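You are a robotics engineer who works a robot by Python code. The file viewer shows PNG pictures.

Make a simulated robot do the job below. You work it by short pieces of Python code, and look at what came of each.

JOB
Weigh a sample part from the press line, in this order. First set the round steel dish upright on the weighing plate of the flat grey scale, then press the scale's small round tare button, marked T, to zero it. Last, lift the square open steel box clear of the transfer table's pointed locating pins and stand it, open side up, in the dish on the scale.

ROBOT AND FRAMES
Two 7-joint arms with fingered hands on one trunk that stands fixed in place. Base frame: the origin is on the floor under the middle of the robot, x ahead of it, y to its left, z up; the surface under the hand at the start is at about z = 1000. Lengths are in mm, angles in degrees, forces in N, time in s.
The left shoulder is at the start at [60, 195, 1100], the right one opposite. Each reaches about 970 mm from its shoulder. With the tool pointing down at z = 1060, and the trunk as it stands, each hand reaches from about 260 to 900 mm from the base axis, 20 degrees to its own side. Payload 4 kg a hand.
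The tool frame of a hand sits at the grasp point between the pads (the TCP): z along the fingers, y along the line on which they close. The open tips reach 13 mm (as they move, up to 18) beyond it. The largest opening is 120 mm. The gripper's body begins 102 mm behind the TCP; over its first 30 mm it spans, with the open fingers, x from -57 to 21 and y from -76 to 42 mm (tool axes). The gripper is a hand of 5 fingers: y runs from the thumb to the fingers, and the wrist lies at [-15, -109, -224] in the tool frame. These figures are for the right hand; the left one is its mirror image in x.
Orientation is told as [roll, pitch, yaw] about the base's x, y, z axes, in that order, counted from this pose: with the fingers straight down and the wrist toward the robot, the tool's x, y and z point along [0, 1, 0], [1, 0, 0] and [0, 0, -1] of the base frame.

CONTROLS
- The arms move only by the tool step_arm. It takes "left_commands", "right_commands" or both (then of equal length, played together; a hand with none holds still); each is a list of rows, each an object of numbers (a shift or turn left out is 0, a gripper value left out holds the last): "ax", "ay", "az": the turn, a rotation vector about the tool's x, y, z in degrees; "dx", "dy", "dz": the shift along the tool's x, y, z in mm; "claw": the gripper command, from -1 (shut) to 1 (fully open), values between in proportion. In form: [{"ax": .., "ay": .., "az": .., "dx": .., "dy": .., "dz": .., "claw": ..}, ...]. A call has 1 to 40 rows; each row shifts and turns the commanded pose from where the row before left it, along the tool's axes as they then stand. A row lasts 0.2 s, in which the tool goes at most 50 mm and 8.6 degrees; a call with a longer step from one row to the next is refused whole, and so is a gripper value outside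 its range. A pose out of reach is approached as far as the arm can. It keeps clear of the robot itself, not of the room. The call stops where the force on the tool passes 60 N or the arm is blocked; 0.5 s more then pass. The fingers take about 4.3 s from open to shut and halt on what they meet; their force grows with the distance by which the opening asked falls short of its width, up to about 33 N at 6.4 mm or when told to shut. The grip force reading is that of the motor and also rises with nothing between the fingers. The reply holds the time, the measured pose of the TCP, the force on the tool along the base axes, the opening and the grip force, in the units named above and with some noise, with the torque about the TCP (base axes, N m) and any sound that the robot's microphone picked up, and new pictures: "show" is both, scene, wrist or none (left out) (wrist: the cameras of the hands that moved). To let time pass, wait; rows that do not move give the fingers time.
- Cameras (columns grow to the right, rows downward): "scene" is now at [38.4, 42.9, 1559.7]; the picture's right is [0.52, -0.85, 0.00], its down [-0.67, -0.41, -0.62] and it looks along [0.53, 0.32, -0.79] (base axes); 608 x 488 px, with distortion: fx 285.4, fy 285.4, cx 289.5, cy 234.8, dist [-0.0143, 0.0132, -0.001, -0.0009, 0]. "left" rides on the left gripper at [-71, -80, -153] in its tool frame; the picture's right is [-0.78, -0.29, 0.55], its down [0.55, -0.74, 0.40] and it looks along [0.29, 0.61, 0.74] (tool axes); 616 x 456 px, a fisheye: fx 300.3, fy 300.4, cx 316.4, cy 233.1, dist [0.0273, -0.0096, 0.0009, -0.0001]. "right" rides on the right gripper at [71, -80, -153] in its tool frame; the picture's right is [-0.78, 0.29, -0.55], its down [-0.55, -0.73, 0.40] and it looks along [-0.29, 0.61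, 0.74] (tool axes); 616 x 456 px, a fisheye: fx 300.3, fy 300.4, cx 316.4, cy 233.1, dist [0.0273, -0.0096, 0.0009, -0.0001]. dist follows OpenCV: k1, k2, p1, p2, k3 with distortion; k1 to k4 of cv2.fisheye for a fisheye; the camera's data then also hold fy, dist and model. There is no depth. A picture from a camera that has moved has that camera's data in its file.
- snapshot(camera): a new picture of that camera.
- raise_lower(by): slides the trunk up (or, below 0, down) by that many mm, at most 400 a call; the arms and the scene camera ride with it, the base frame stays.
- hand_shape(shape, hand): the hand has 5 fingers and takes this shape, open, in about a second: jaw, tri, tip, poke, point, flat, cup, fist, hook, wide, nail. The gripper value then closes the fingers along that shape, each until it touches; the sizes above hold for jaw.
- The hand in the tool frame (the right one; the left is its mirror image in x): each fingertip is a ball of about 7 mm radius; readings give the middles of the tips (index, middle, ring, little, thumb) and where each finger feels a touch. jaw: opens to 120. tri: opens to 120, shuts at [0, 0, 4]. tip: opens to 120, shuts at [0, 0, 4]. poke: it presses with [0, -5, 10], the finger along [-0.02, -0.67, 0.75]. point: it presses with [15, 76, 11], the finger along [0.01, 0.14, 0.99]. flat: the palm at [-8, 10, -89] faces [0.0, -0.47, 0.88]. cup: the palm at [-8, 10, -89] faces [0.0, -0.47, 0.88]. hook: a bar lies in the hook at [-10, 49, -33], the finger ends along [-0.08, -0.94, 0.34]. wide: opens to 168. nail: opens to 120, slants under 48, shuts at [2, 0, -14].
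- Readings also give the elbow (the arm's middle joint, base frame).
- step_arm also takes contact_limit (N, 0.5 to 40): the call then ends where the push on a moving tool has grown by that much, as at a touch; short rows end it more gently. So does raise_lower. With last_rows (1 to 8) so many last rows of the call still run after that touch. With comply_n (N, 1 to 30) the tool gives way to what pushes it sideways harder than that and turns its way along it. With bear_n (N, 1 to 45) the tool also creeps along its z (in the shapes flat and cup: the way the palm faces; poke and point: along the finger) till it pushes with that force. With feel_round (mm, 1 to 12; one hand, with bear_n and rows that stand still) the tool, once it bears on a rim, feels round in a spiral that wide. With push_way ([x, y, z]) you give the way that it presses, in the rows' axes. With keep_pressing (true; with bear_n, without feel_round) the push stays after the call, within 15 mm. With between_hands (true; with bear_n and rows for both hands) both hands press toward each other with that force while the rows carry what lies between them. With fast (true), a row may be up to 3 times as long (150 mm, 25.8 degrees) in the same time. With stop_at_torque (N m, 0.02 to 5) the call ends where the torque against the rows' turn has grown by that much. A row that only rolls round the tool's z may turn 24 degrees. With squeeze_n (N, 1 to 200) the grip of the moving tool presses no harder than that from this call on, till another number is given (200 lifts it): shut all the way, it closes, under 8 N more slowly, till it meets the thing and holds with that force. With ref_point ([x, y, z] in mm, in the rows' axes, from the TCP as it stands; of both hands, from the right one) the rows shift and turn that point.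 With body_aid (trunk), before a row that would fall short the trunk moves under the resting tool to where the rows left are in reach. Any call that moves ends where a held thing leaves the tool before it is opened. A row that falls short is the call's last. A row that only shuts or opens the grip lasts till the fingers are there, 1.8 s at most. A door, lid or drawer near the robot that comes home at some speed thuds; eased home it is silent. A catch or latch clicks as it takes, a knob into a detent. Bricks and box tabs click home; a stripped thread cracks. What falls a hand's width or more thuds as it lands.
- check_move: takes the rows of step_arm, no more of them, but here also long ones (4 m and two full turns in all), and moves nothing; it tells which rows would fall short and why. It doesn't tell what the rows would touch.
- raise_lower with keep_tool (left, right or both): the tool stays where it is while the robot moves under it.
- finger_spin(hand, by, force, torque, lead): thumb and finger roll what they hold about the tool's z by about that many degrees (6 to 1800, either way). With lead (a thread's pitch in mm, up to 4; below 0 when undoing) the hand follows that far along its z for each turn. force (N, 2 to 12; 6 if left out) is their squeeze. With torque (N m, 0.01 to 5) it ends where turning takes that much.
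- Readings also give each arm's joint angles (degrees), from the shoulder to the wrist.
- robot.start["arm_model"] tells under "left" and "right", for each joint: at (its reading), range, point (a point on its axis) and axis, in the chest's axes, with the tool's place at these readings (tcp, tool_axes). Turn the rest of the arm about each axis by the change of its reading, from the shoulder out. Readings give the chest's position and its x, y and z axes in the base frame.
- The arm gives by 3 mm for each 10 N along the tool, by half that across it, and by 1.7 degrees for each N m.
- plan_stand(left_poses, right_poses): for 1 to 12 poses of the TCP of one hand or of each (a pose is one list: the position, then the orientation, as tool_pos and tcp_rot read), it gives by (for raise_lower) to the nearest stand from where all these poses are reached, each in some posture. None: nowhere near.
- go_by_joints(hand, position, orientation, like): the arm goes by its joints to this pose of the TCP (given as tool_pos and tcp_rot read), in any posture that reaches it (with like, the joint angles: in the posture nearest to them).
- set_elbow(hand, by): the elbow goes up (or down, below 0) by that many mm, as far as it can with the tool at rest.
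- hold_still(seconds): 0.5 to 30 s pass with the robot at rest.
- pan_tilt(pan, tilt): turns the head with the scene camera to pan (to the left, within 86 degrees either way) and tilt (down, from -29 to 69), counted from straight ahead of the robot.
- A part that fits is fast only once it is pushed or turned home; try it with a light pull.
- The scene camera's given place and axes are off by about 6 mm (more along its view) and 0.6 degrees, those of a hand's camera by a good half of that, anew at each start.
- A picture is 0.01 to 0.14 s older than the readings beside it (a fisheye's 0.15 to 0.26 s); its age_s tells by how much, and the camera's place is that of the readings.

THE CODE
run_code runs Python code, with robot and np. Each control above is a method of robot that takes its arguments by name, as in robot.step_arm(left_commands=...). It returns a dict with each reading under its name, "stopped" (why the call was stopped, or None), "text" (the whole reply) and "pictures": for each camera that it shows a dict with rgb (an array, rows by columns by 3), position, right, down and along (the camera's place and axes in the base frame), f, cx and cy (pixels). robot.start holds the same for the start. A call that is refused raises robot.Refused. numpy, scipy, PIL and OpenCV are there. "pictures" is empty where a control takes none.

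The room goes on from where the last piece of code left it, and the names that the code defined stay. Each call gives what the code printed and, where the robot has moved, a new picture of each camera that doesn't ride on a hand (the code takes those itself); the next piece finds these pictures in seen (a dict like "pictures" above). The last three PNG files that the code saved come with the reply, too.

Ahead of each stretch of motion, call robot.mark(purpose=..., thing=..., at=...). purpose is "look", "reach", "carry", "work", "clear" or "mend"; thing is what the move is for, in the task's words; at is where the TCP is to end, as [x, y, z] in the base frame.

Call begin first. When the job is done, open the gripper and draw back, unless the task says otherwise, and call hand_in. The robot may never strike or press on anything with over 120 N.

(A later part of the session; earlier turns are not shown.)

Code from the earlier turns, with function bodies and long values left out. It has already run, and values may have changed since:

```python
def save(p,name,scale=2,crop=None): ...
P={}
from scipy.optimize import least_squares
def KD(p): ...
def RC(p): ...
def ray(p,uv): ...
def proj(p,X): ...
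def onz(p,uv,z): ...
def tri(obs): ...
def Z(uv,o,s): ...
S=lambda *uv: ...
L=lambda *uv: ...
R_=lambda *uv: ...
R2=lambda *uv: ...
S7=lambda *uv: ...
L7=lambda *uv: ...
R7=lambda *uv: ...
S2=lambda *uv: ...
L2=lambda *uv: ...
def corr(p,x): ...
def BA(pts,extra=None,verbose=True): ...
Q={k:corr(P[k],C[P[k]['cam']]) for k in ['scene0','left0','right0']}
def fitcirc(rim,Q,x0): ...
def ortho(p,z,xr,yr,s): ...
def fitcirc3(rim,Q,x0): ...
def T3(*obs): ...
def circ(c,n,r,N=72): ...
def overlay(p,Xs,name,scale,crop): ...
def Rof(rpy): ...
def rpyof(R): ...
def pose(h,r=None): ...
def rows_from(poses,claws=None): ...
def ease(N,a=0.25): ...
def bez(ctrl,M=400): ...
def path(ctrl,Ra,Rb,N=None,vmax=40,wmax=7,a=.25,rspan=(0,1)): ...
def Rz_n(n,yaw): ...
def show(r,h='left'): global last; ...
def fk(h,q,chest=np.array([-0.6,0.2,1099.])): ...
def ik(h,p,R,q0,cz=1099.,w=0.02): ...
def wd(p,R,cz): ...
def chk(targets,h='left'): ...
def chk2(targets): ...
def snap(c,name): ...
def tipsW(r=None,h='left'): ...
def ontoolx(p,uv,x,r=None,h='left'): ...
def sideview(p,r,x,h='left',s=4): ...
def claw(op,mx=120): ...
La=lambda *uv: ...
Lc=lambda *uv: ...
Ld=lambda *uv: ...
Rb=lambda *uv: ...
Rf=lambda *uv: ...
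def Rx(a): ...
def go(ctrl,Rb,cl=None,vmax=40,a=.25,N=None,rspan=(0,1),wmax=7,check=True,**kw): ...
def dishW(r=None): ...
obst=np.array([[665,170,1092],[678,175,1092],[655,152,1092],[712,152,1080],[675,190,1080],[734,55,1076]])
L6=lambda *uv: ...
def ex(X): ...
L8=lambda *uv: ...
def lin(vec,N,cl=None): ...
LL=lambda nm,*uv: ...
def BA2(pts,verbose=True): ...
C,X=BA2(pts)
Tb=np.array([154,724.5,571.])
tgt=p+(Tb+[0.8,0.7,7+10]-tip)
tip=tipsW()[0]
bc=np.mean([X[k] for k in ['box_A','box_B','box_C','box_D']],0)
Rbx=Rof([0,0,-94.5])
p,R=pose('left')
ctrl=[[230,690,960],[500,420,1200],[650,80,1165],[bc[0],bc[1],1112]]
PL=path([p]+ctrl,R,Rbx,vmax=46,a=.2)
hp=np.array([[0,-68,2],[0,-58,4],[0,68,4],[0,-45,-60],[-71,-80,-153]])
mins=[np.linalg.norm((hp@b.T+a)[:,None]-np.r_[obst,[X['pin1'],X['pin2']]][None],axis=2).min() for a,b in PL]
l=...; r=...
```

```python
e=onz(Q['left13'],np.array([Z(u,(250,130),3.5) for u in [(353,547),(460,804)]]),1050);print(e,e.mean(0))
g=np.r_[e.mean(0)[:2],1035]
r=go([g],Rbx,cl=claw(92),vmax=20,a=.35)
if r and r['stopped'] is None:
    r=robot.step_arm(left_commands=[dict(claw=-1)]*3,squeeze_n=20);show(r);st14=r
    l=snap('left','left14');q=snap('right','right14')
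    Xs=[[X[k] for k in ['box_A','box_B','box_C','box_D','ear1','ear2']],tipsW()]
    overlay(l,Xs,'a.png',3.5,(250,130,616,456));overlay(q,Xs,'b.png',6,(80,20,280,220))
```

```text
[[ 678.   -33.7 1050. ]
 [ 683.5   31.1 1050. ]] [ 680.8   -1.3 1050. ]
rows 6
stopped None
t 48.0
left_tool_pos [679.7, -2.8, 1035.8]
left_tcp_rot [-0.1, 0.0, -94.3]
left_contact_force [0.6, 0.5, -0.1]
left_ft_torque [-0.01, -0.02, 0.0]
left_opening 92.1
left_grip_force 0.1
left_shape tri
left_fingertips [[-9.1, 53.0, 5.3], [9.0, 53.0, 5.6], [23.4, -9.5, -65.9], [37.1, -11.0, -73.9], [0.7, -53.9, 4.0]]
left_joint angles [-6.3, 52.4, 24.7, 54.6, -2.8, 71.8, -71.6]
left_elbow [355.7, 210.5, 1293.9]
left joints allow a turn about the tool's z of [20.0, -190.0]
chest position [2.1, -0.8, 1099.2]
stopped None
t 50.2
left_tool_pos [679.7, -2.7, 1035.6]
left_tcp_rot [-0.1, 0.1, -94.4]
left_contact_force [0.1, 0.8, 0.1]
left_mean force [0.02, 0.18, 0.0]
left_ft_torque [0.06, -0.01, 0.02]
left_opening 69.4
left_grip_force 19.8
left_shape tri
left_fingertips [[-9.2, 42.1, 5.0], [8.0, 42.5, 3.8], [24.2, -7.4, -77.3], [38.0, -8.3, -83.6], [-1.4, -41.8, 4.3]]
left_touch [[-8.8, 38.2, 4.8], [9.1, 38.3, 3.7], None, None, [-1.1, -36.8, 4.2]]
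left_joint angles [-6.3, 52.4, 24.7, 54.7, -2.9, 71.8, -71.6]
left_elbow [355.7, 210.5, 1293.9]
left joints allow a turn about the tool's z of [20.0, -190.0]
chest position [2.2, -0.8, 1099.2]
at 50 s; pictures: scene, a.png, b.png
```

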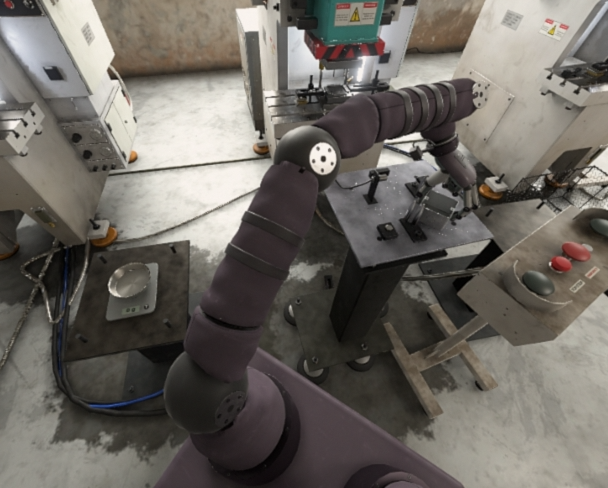

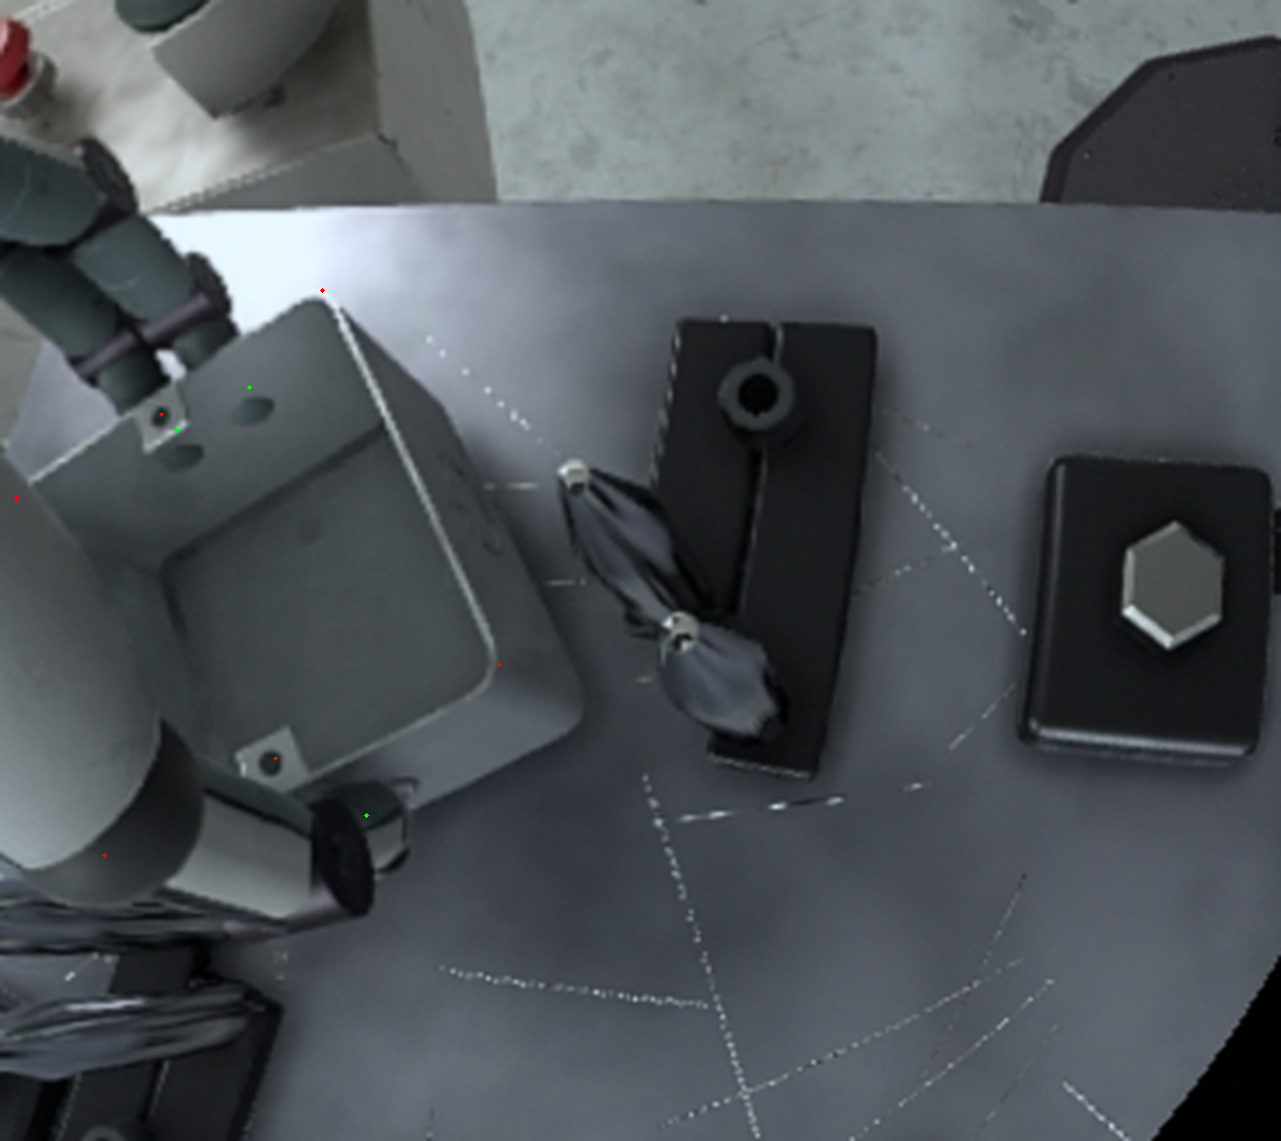

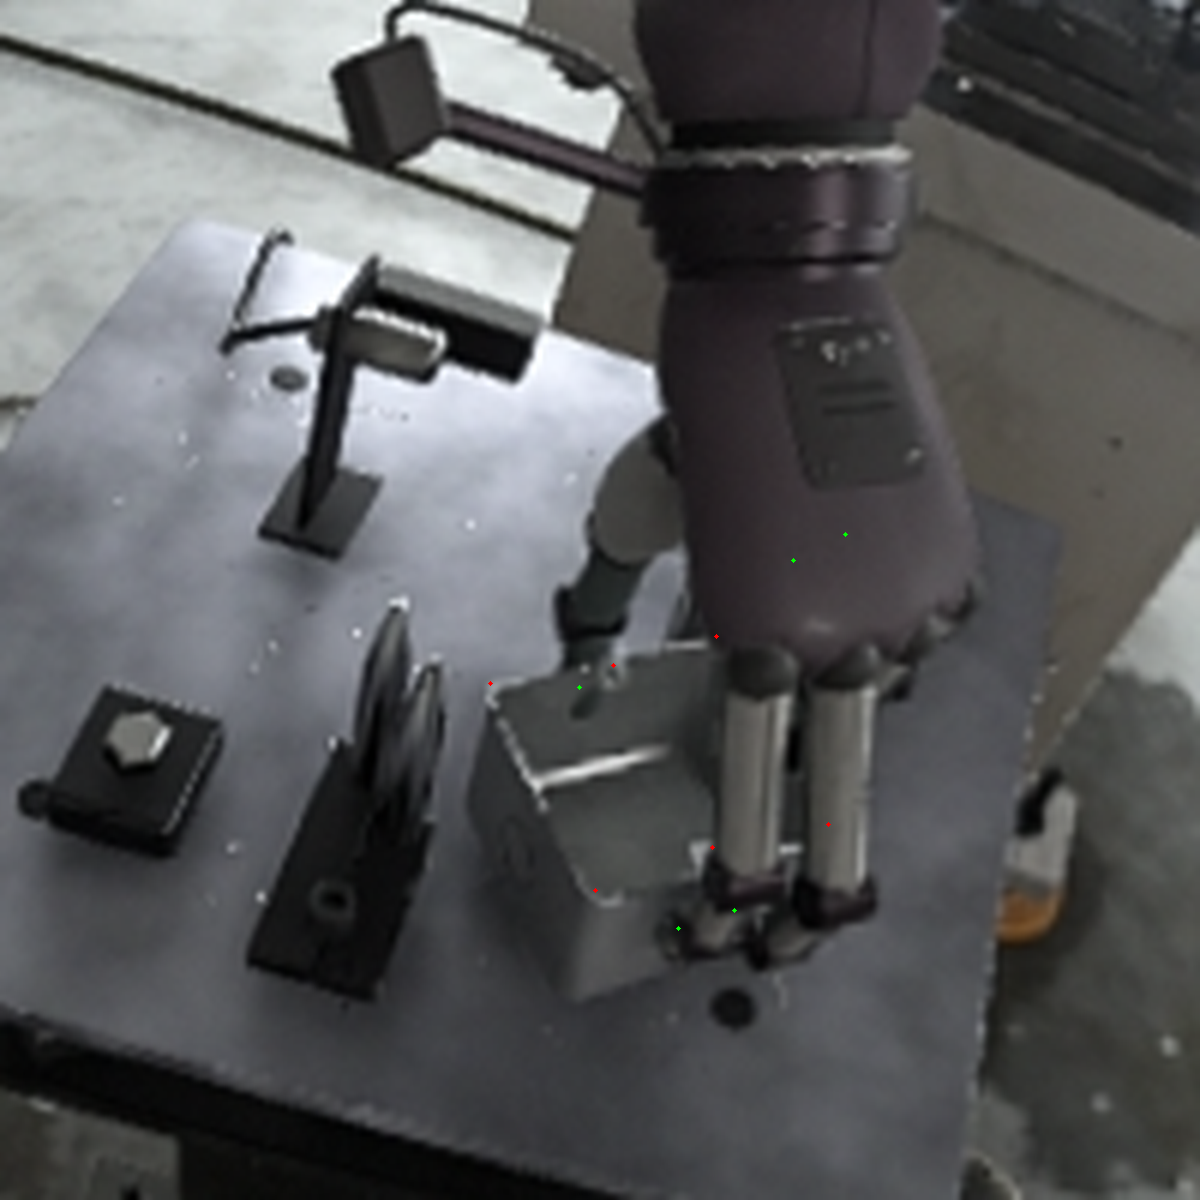

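```python
robot.mark(purpose="carry",thing="square open steel box",at=[191,837,615])
p,R=pose('left')
r=go([p+[0,0,100]],R,vmax=18,a=.35)
if r:
    st15=r;l=snap('left','left15');q=snap('right','right15')
    p14,R14=pose('left',st14);boxT=(np.array([X[k] for k in ['box_A','box_B','box_C','box_D','ear1','ear2']])-p14)@R14
    def boxW(r=None):
        p,R=pose('left',r);return boxT@R.T+p
    Xs=[boxW(),tipsW()]
    overlay(l,Xs,'a.png',3.5,(250,130,616,456));overlay(q,Xs,'b.png',6,(80,0,280,200))
    overlay(corr(P['left10'],C['left']),[circ([191,837.5,609],[0,0,1],74)],'c.png',7,(235,225,385,370))
```

```text
rows 9
stopped None
t 52.5
left_tool_pos [678.4, -1.5, 1135.8]
left_tcp_rot [-0.1, 0.0, -94.4]
left_contact_force [0.1, 0.5, -1.1]
left_ft_torque [-0.05, -0.02, -0.01]
left_opening 69.0
left_grip_force 20.1
left_shape tri
left_fingertips [[-9.2, 42.1, 5.0], [8.0, 42.5, 3.8], [24.1, -5.8, -78.4], [38.1, -6.7, -83.8], [-1.4, -41.8, 4.3]]
left_touch [[-9.0, 37.6, 4.8], [8.8, 38.3, 3.8], None, None, [-1.1, -37.2, 4.0]]
left_joint angles [-11.3, 53.1, 27.5, 37.8, -5.5, 86.7, -66.2]
left_elbow [352.8, 189.1, 1297.1]
left joints allow a turn about the tool's z of [0.0, -170.0]
chest position [2.2, -0.9, 1099.1]
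at 53 s; pictures: scene, a.png, b.png, c.png
```

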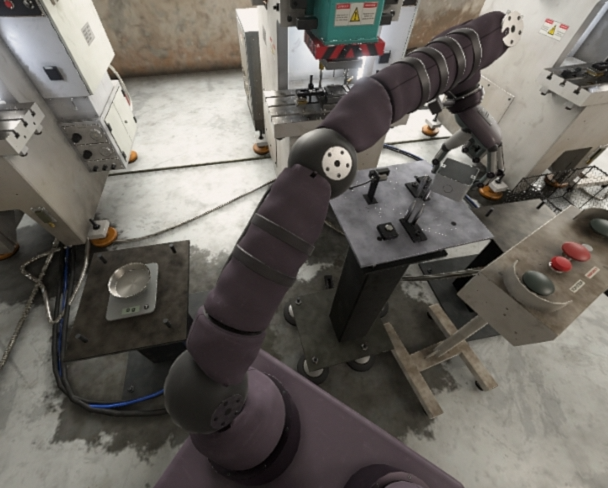

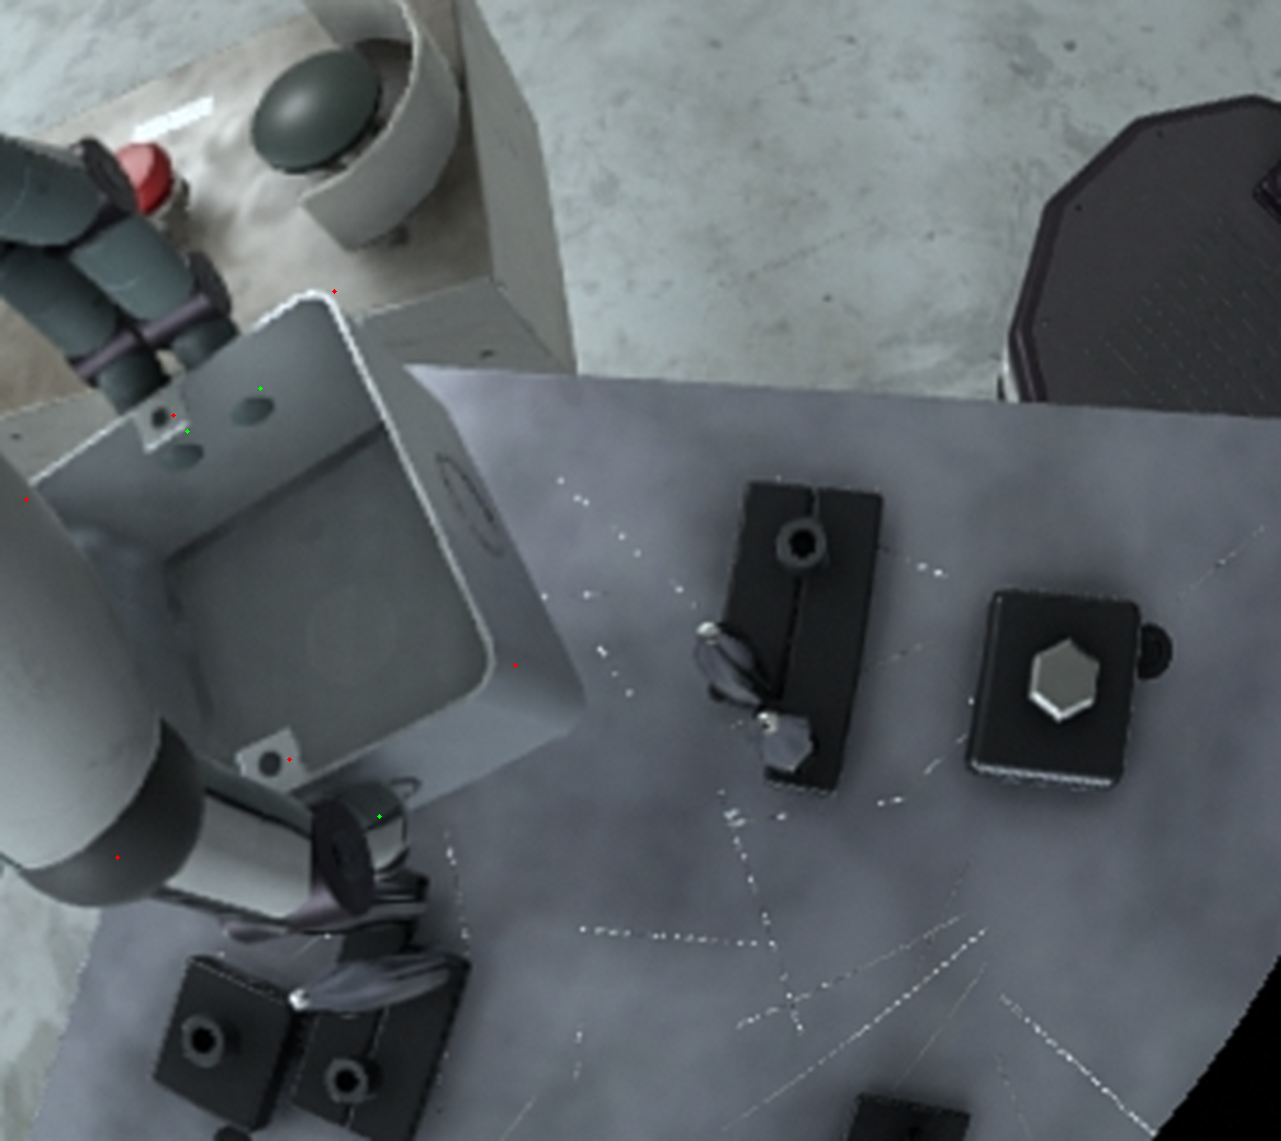

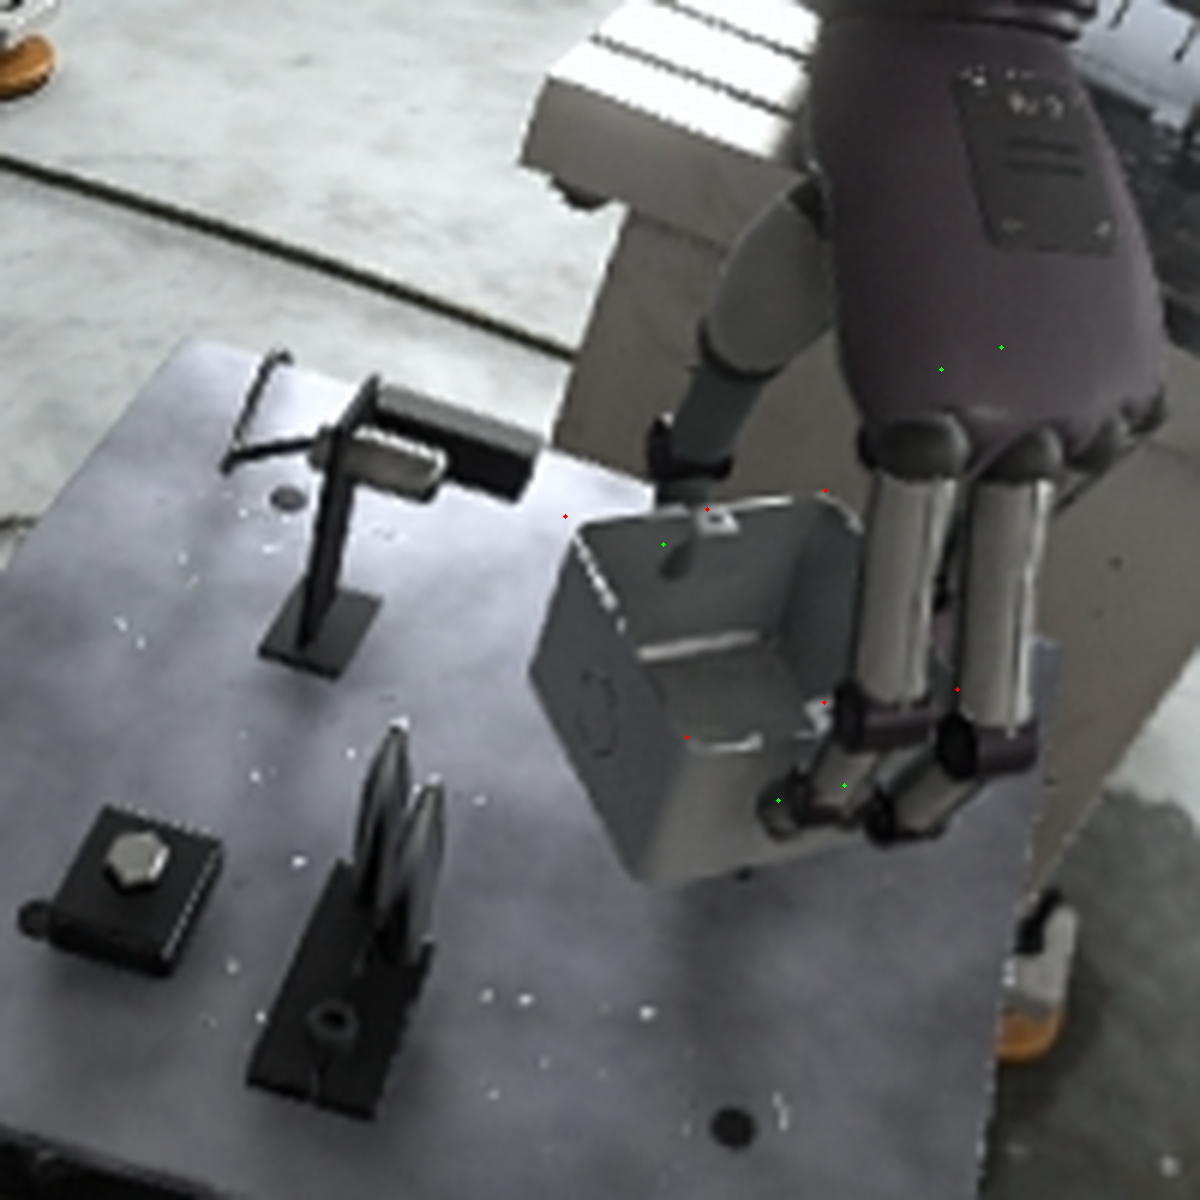

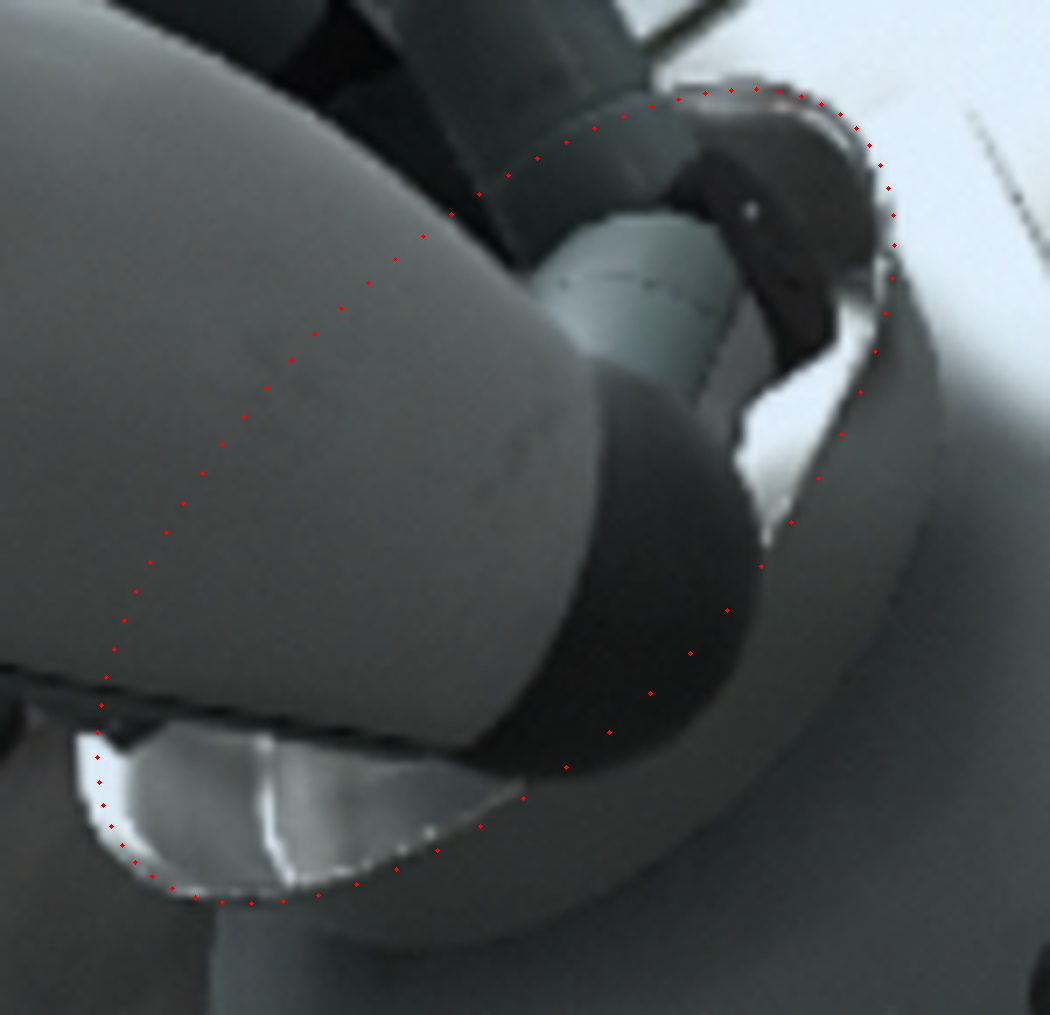

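```python
p,R=pose('left');Rfin=Rof([0,0,44])
ctrl=[[635,15,1180],[510,330,1210],[300,720,1040],[190.5,838.5,840],[190.5,838.5,668]]
PL=path([p]+ctrl,R,Rfin,vmax=44,a=.22)
gx=np.array([[x,y,36] for x in np.linspace(-38,38,7) for y in np.linspace(-38,38,7)])
ob=np.r_[obst,[X['pin%d'%i] for i in (1,2,3,4)]]
mins=[np.linalg.norm((gx@b.T+a)[:,None]-ob[None],axis=2).min() for a,b in PL]
print(len(PL),np.array(mins[:14]),[round(wd(a,b,1099)) for a,b in PL])
if min(mins)>20 and len(PL)<=41:
    r=go(ctrl,Rfin,vmax=44,a=.22)
    if r:
        st16=r;l=snap('left','left16');s=snap('scene','scene16')
        Xs=[boxW(),tipsW(),circ([190.5,838.5,609],[0,0,1],74),[X[k] for k in ['T','disp_fr','disp_nr','disp_fl']]]
        overlay(l,Xs,'a.png',3.5,(220,150,580,456))
```

```text
38 [ 27.3  31.4  34.6  40.6  48.8  57.1  64.8  61.   69.9  75.5  94.5 122.8 157.6 194.2] [699, 694, 688, 680, 669, 655, 639, 622, 606, 591, 579, 567, 557, 548, 541, 535, 531, 530, 530, 533, 537, 543, 550, 558, 567, 575, 582, 587, 591, 595, 598, 601, 605, 608, 611, 613, 614, 616]
rows 37
stopped None
t 61.2
left_tool_pos [191.1, 838.3, 667.1]
left_tcp_rot [0.1, 0.2, 44.1]
left_contact_force [0.5, -0.1, -0.9]
left_ft_torque [0.03, 0.0, -0.02]
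left_opening 68.9
left_grip_force 20.0
left_shape tri
left_fingertips [[-9.2, 42.1, 5.0], [8.0, 42.5, 3.8], [24.1, -5.8, -78.4], [38.1, -6.7, -83.8], [-1.4, -41.8, 4.3]]
left_touch [[-8.8, 38.5, 5.1], [7.6, 37.6, 4.1], None, None, [-0.8, -36.1, 4.2]]
left_joint angles [75.4, 55.2, -15.2, 61.6, 72.2, 30.5, -94.3]
left_elbow [128.4, 539.5, 1157.6]
left joints allow a turn about the tool's z of [50.0, -40.0]
chest position [0.4, 1.8, 1100.1]
at 61 s; pictures: scene, a.png
```

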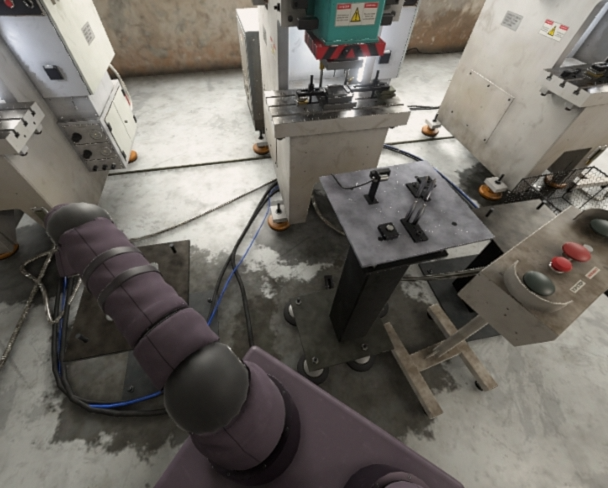

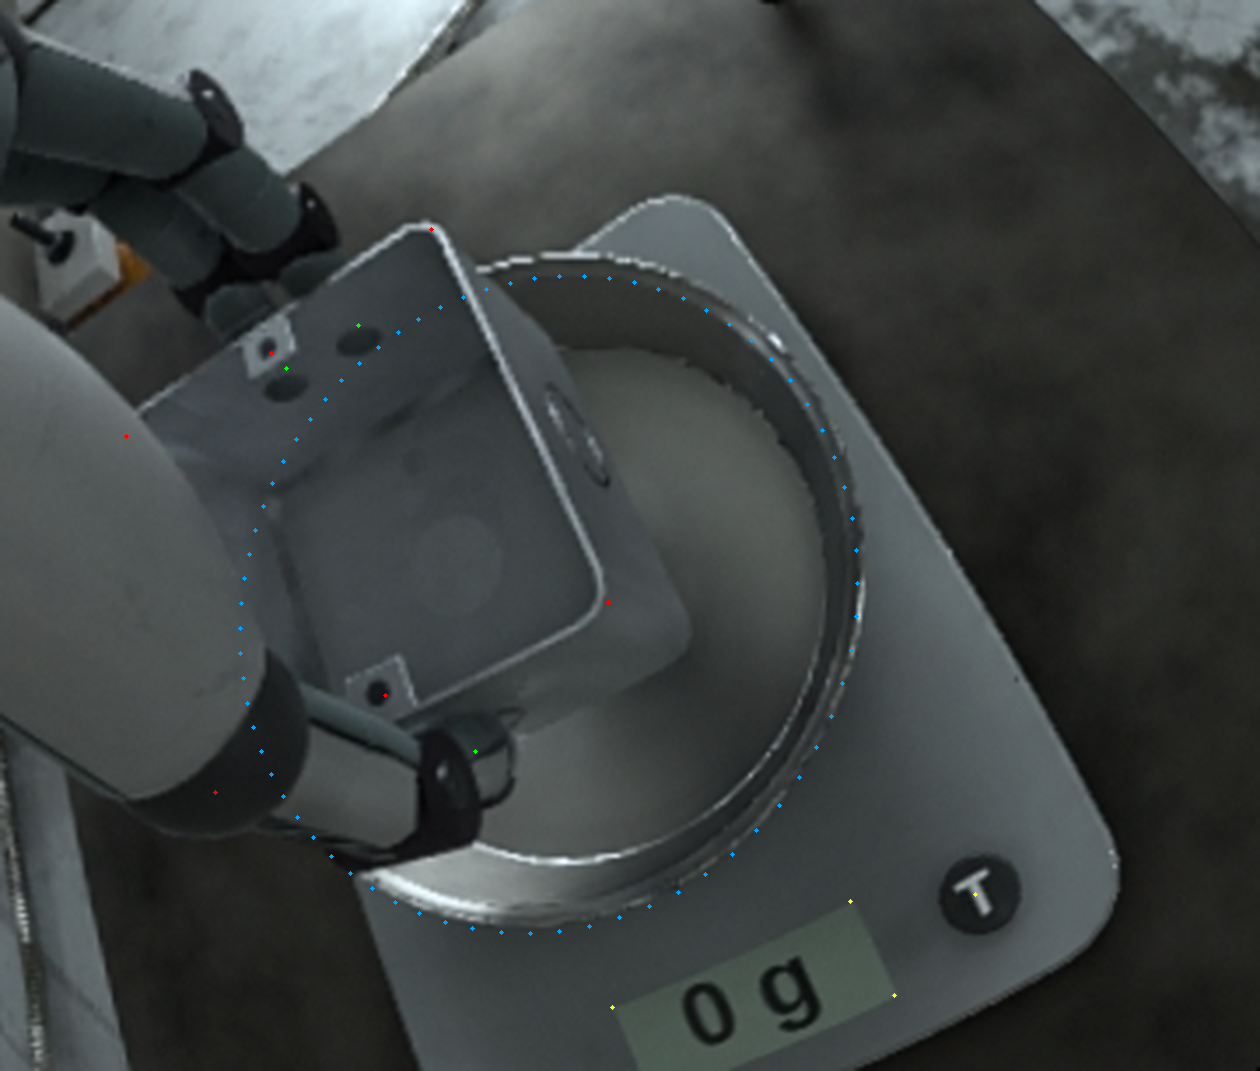

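```python
u=np.array([Z(a,(220,150),3.5) for a in [(490,267),(580,256),(680,278),(770,338),(830,430),(860,560),(845,670),(790,775),(700,865),(600,912),(520,921),(440,910),(380,880)]])
Y=onz(Q['left16'],u,609);z=least_squares(lambda v:np.hypot(Y[:,0]-v[0],Y[:,1]-v[1])-v[2],[190,838,74]);print(z.x,z.fun.std())
D=z.x[:2]
robot.mark(purpose="carry",thing="square open steel box",at=[float(D[0]),float(D[1]),615])
r=go([[D[0],D[1],624]],Rfin,vmax=14,a=.35)
if r and r['stopped'] is None:
    r=robot.step_arm(left_commands=lin([0,0,-19.5],13),contact_limit=3);show(r);st17=r
    l=snap('left','left17');save(l,'a.png',3.5,(220,150,580,456))
```

```text
[194.  840.4  75.3] 0.32527966294849797
rows 5
stopped None
t 62.6
left_tool_pos [194.5, 839.0, 624.5]
left_tcp_rot [-0.2, -0.3, 44.0]
left_contact_force [-0.4, -0.1, -0.6]
left_ft_torque [0.01, -0.02, -0.01]
left_opening 68.9
left_grip_force 20.1
left_shape tri
left_fingertips [[-9.2, 42.1, 5.0], [8.0, 42.5, 3.8], [24.1, -5.8, -78.4], [38.1, -6.7, -83.8], [-1.4, -41.8, 4.3]]
left_touch [[-9.3, 38.0, 5.6], [8.1, 38.2, 3.5], None, None, [-0.8, -37.4, 4.1]]
left_joint angles [77.1, 61.4, -13.3, 56.0, 73.1, 29.6, -95.5]
left_elbow [126.4, 543.1, 1115.7]
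left joints allow a turn about the tool's z of [40.0, -40.0]
chest position [0.4, 1.8, 1100.1]
stopped stopped in row 8 (left hand): the force on the tool changed by as much as was asked; the commanded pose now lies on the row's line, as far along as the tool got
t 64.7
left_tool_pos [193.6, 842.0, 618.3]
left_tcp_rot [-0.1, -0.3, 44.0]
left_contact_force [0.2, 0.7, -0.2]
left_ft_torque [0.04, -0.01, -0.03]
left_opening 69.0
left_grip_force 20.1
left_shape tri
left_fingertips [[-9.2, 42.1, 5.0], [9.2, 42.0, 5.6], [24.1, -5.8, -78.4], [38.1, -6.7, -83.8], [-1.4, -41.8, 4.3]]
left_touch [[-9.0, 38.2, 4.8], [8.2, 37.8, 5.8], None, None, [-1.3, -37.0, 4.3]]
left_joint angles [77.4, 62.6, -13.1, 54.6, 73.0, 29.6, -95.4]
left_elbow [123.1, 542.9, 1113.0]
left joints allow a turn about the tool's z of [40.0, -40.0]
chest position [0.4, 1.7, 1100.0]
at 65 s; pictures: scene, a.png
```

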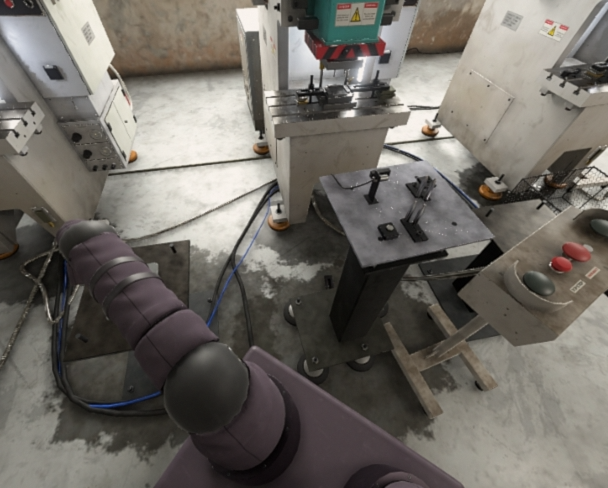

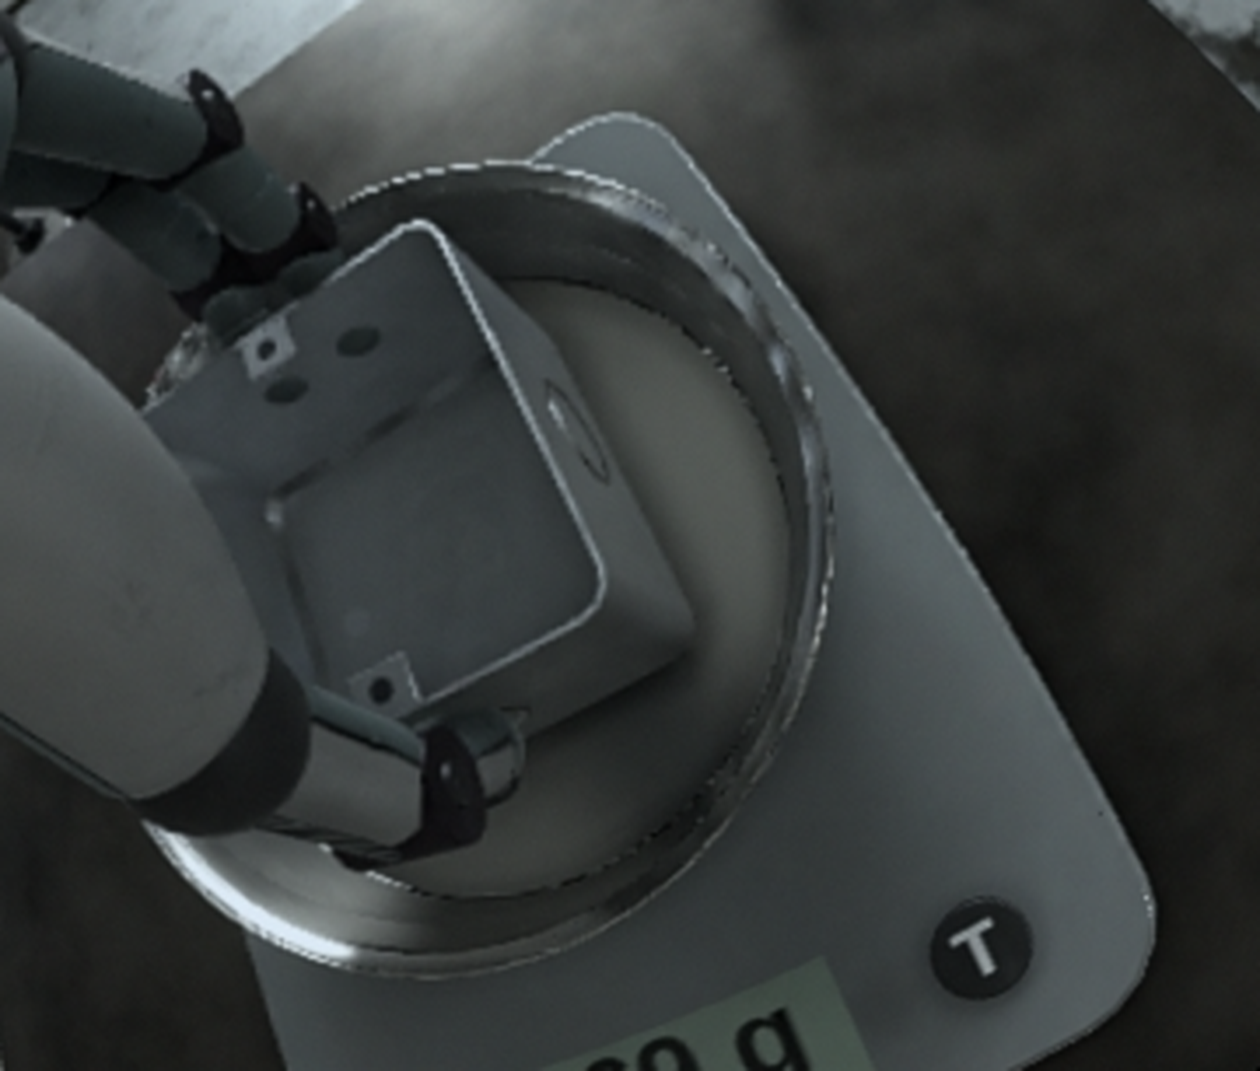

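```python
robot.mark(purpose="clear",thing="square open steel box",at=[190,815,820])
p,R=pose('left')
PL=path([p,p+[0,0,80],p+[0,0,140],[190,815,820]],R,R,vmax=30,a=.4)
cls=[claw(88) if a[2]<p[2]+30 else 1.0 for a,b in PL[1:]]
rows=[dict(claw=claw(88))]*2+rows_from(PL,cls)
t=robot.check_move(left_commands=rows)['text'];print(len(rows),t)
if t.startswith('every row'):
    r=robot.step_arm(left_commands=rows);show(r)
    print([l_ for l_ in r['text'].split('\n') if not l_.startswith(('left','right'))])
    l=snap('left','left18');save(l,'a.png',5,(310,240,540,456))
    q=snap('right','right18');save(q,'b.png',2)
```

```text
14 every row is in reach
left fingertips at the last pose, as now bent (base frame): [[226.0, 836.0, 815.0], [214.0, 849.0, 814.0], [168.0, 826.0, 897.0], [158.0, 836.0, 903.0], [160.0, 784.0, 815.0]]
stopped None
t 68.5
left_tool_pos [189.8, 814.2, 818.5]
left_tcp_rot [-0.1, -0.4, 44.0]
left_contact_force [0.2, -0.3, 0.1]
left_ft_torque [0.01, 0.0, 0.02]
left_opening 112.3
left_grip_force 0.0
left_shape tri
left_fingertips [[-9.6, 66.4, 4.9], [8.5, 66.8, 4.2], [24.0, -10.3, -65.9], [36.7, -11.1, -73.9], [1.1, -66.6, 1.2]]
left_joint angles [69.2, 33.3, -19.1, 79.2, 63.9, 32.5, -86.9]
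left_elbow [130.7, 489.1, 1284.4]
left joints allow a turn about the tool's z of [80.0, -170.0]
chest position [0.3, 1.4, 1100.1]
['t: 68.5', 'trunk travel left (down, up): [-522.0, 68.0]', 'chest position: [0.3, 1.4, 1100.1]', 'chest axes: [[1.0, 0.0, -0.0008], [0.0, 1.0, -0.0011], [0.0008, 0.0011, 1.0]]', 'head pan, tilt: [31.6, 51.7]']
at 69 s; pictures: scene, a.png, b.png
```

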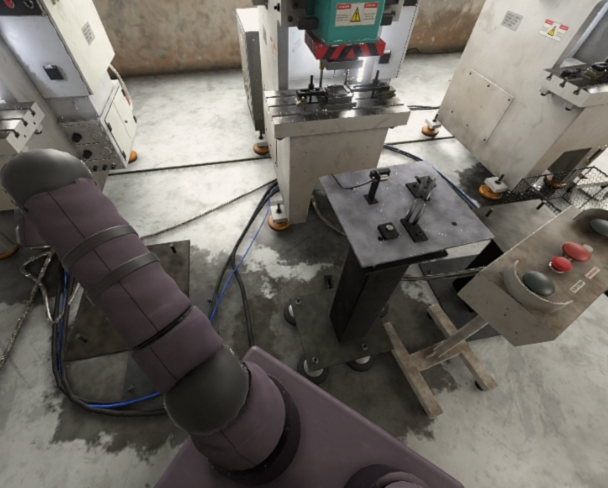

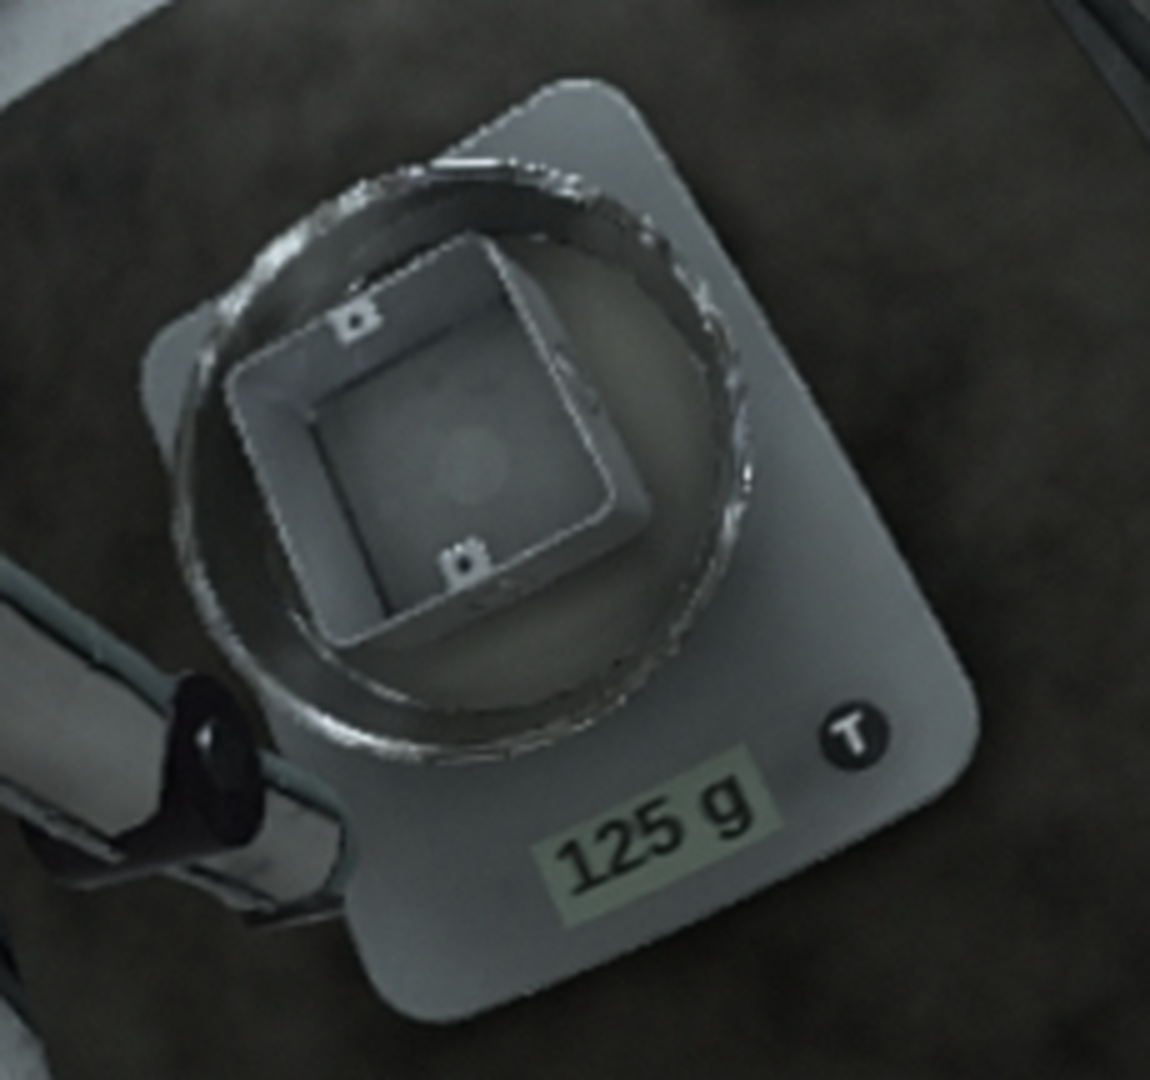

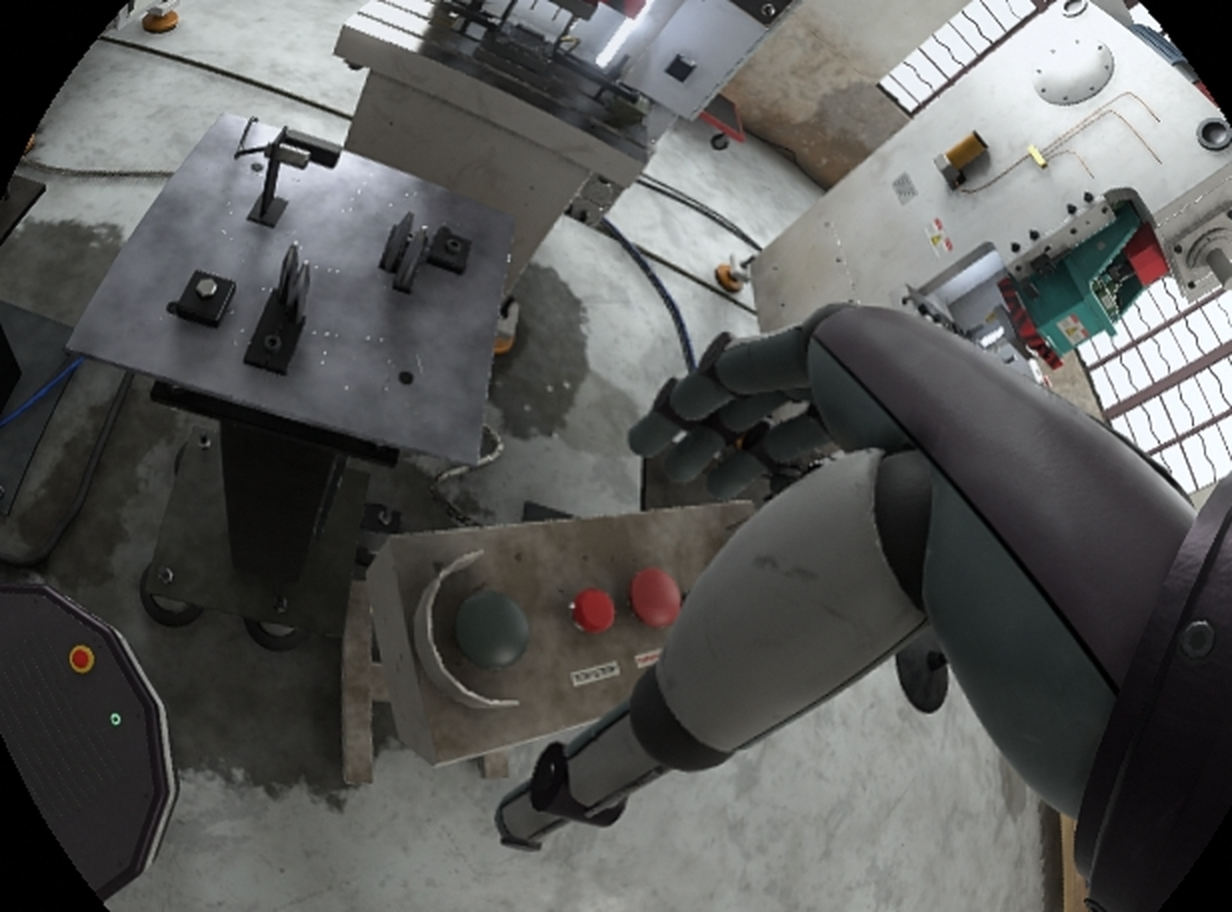

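Request:
hand_in()

```text
Handed in.
```

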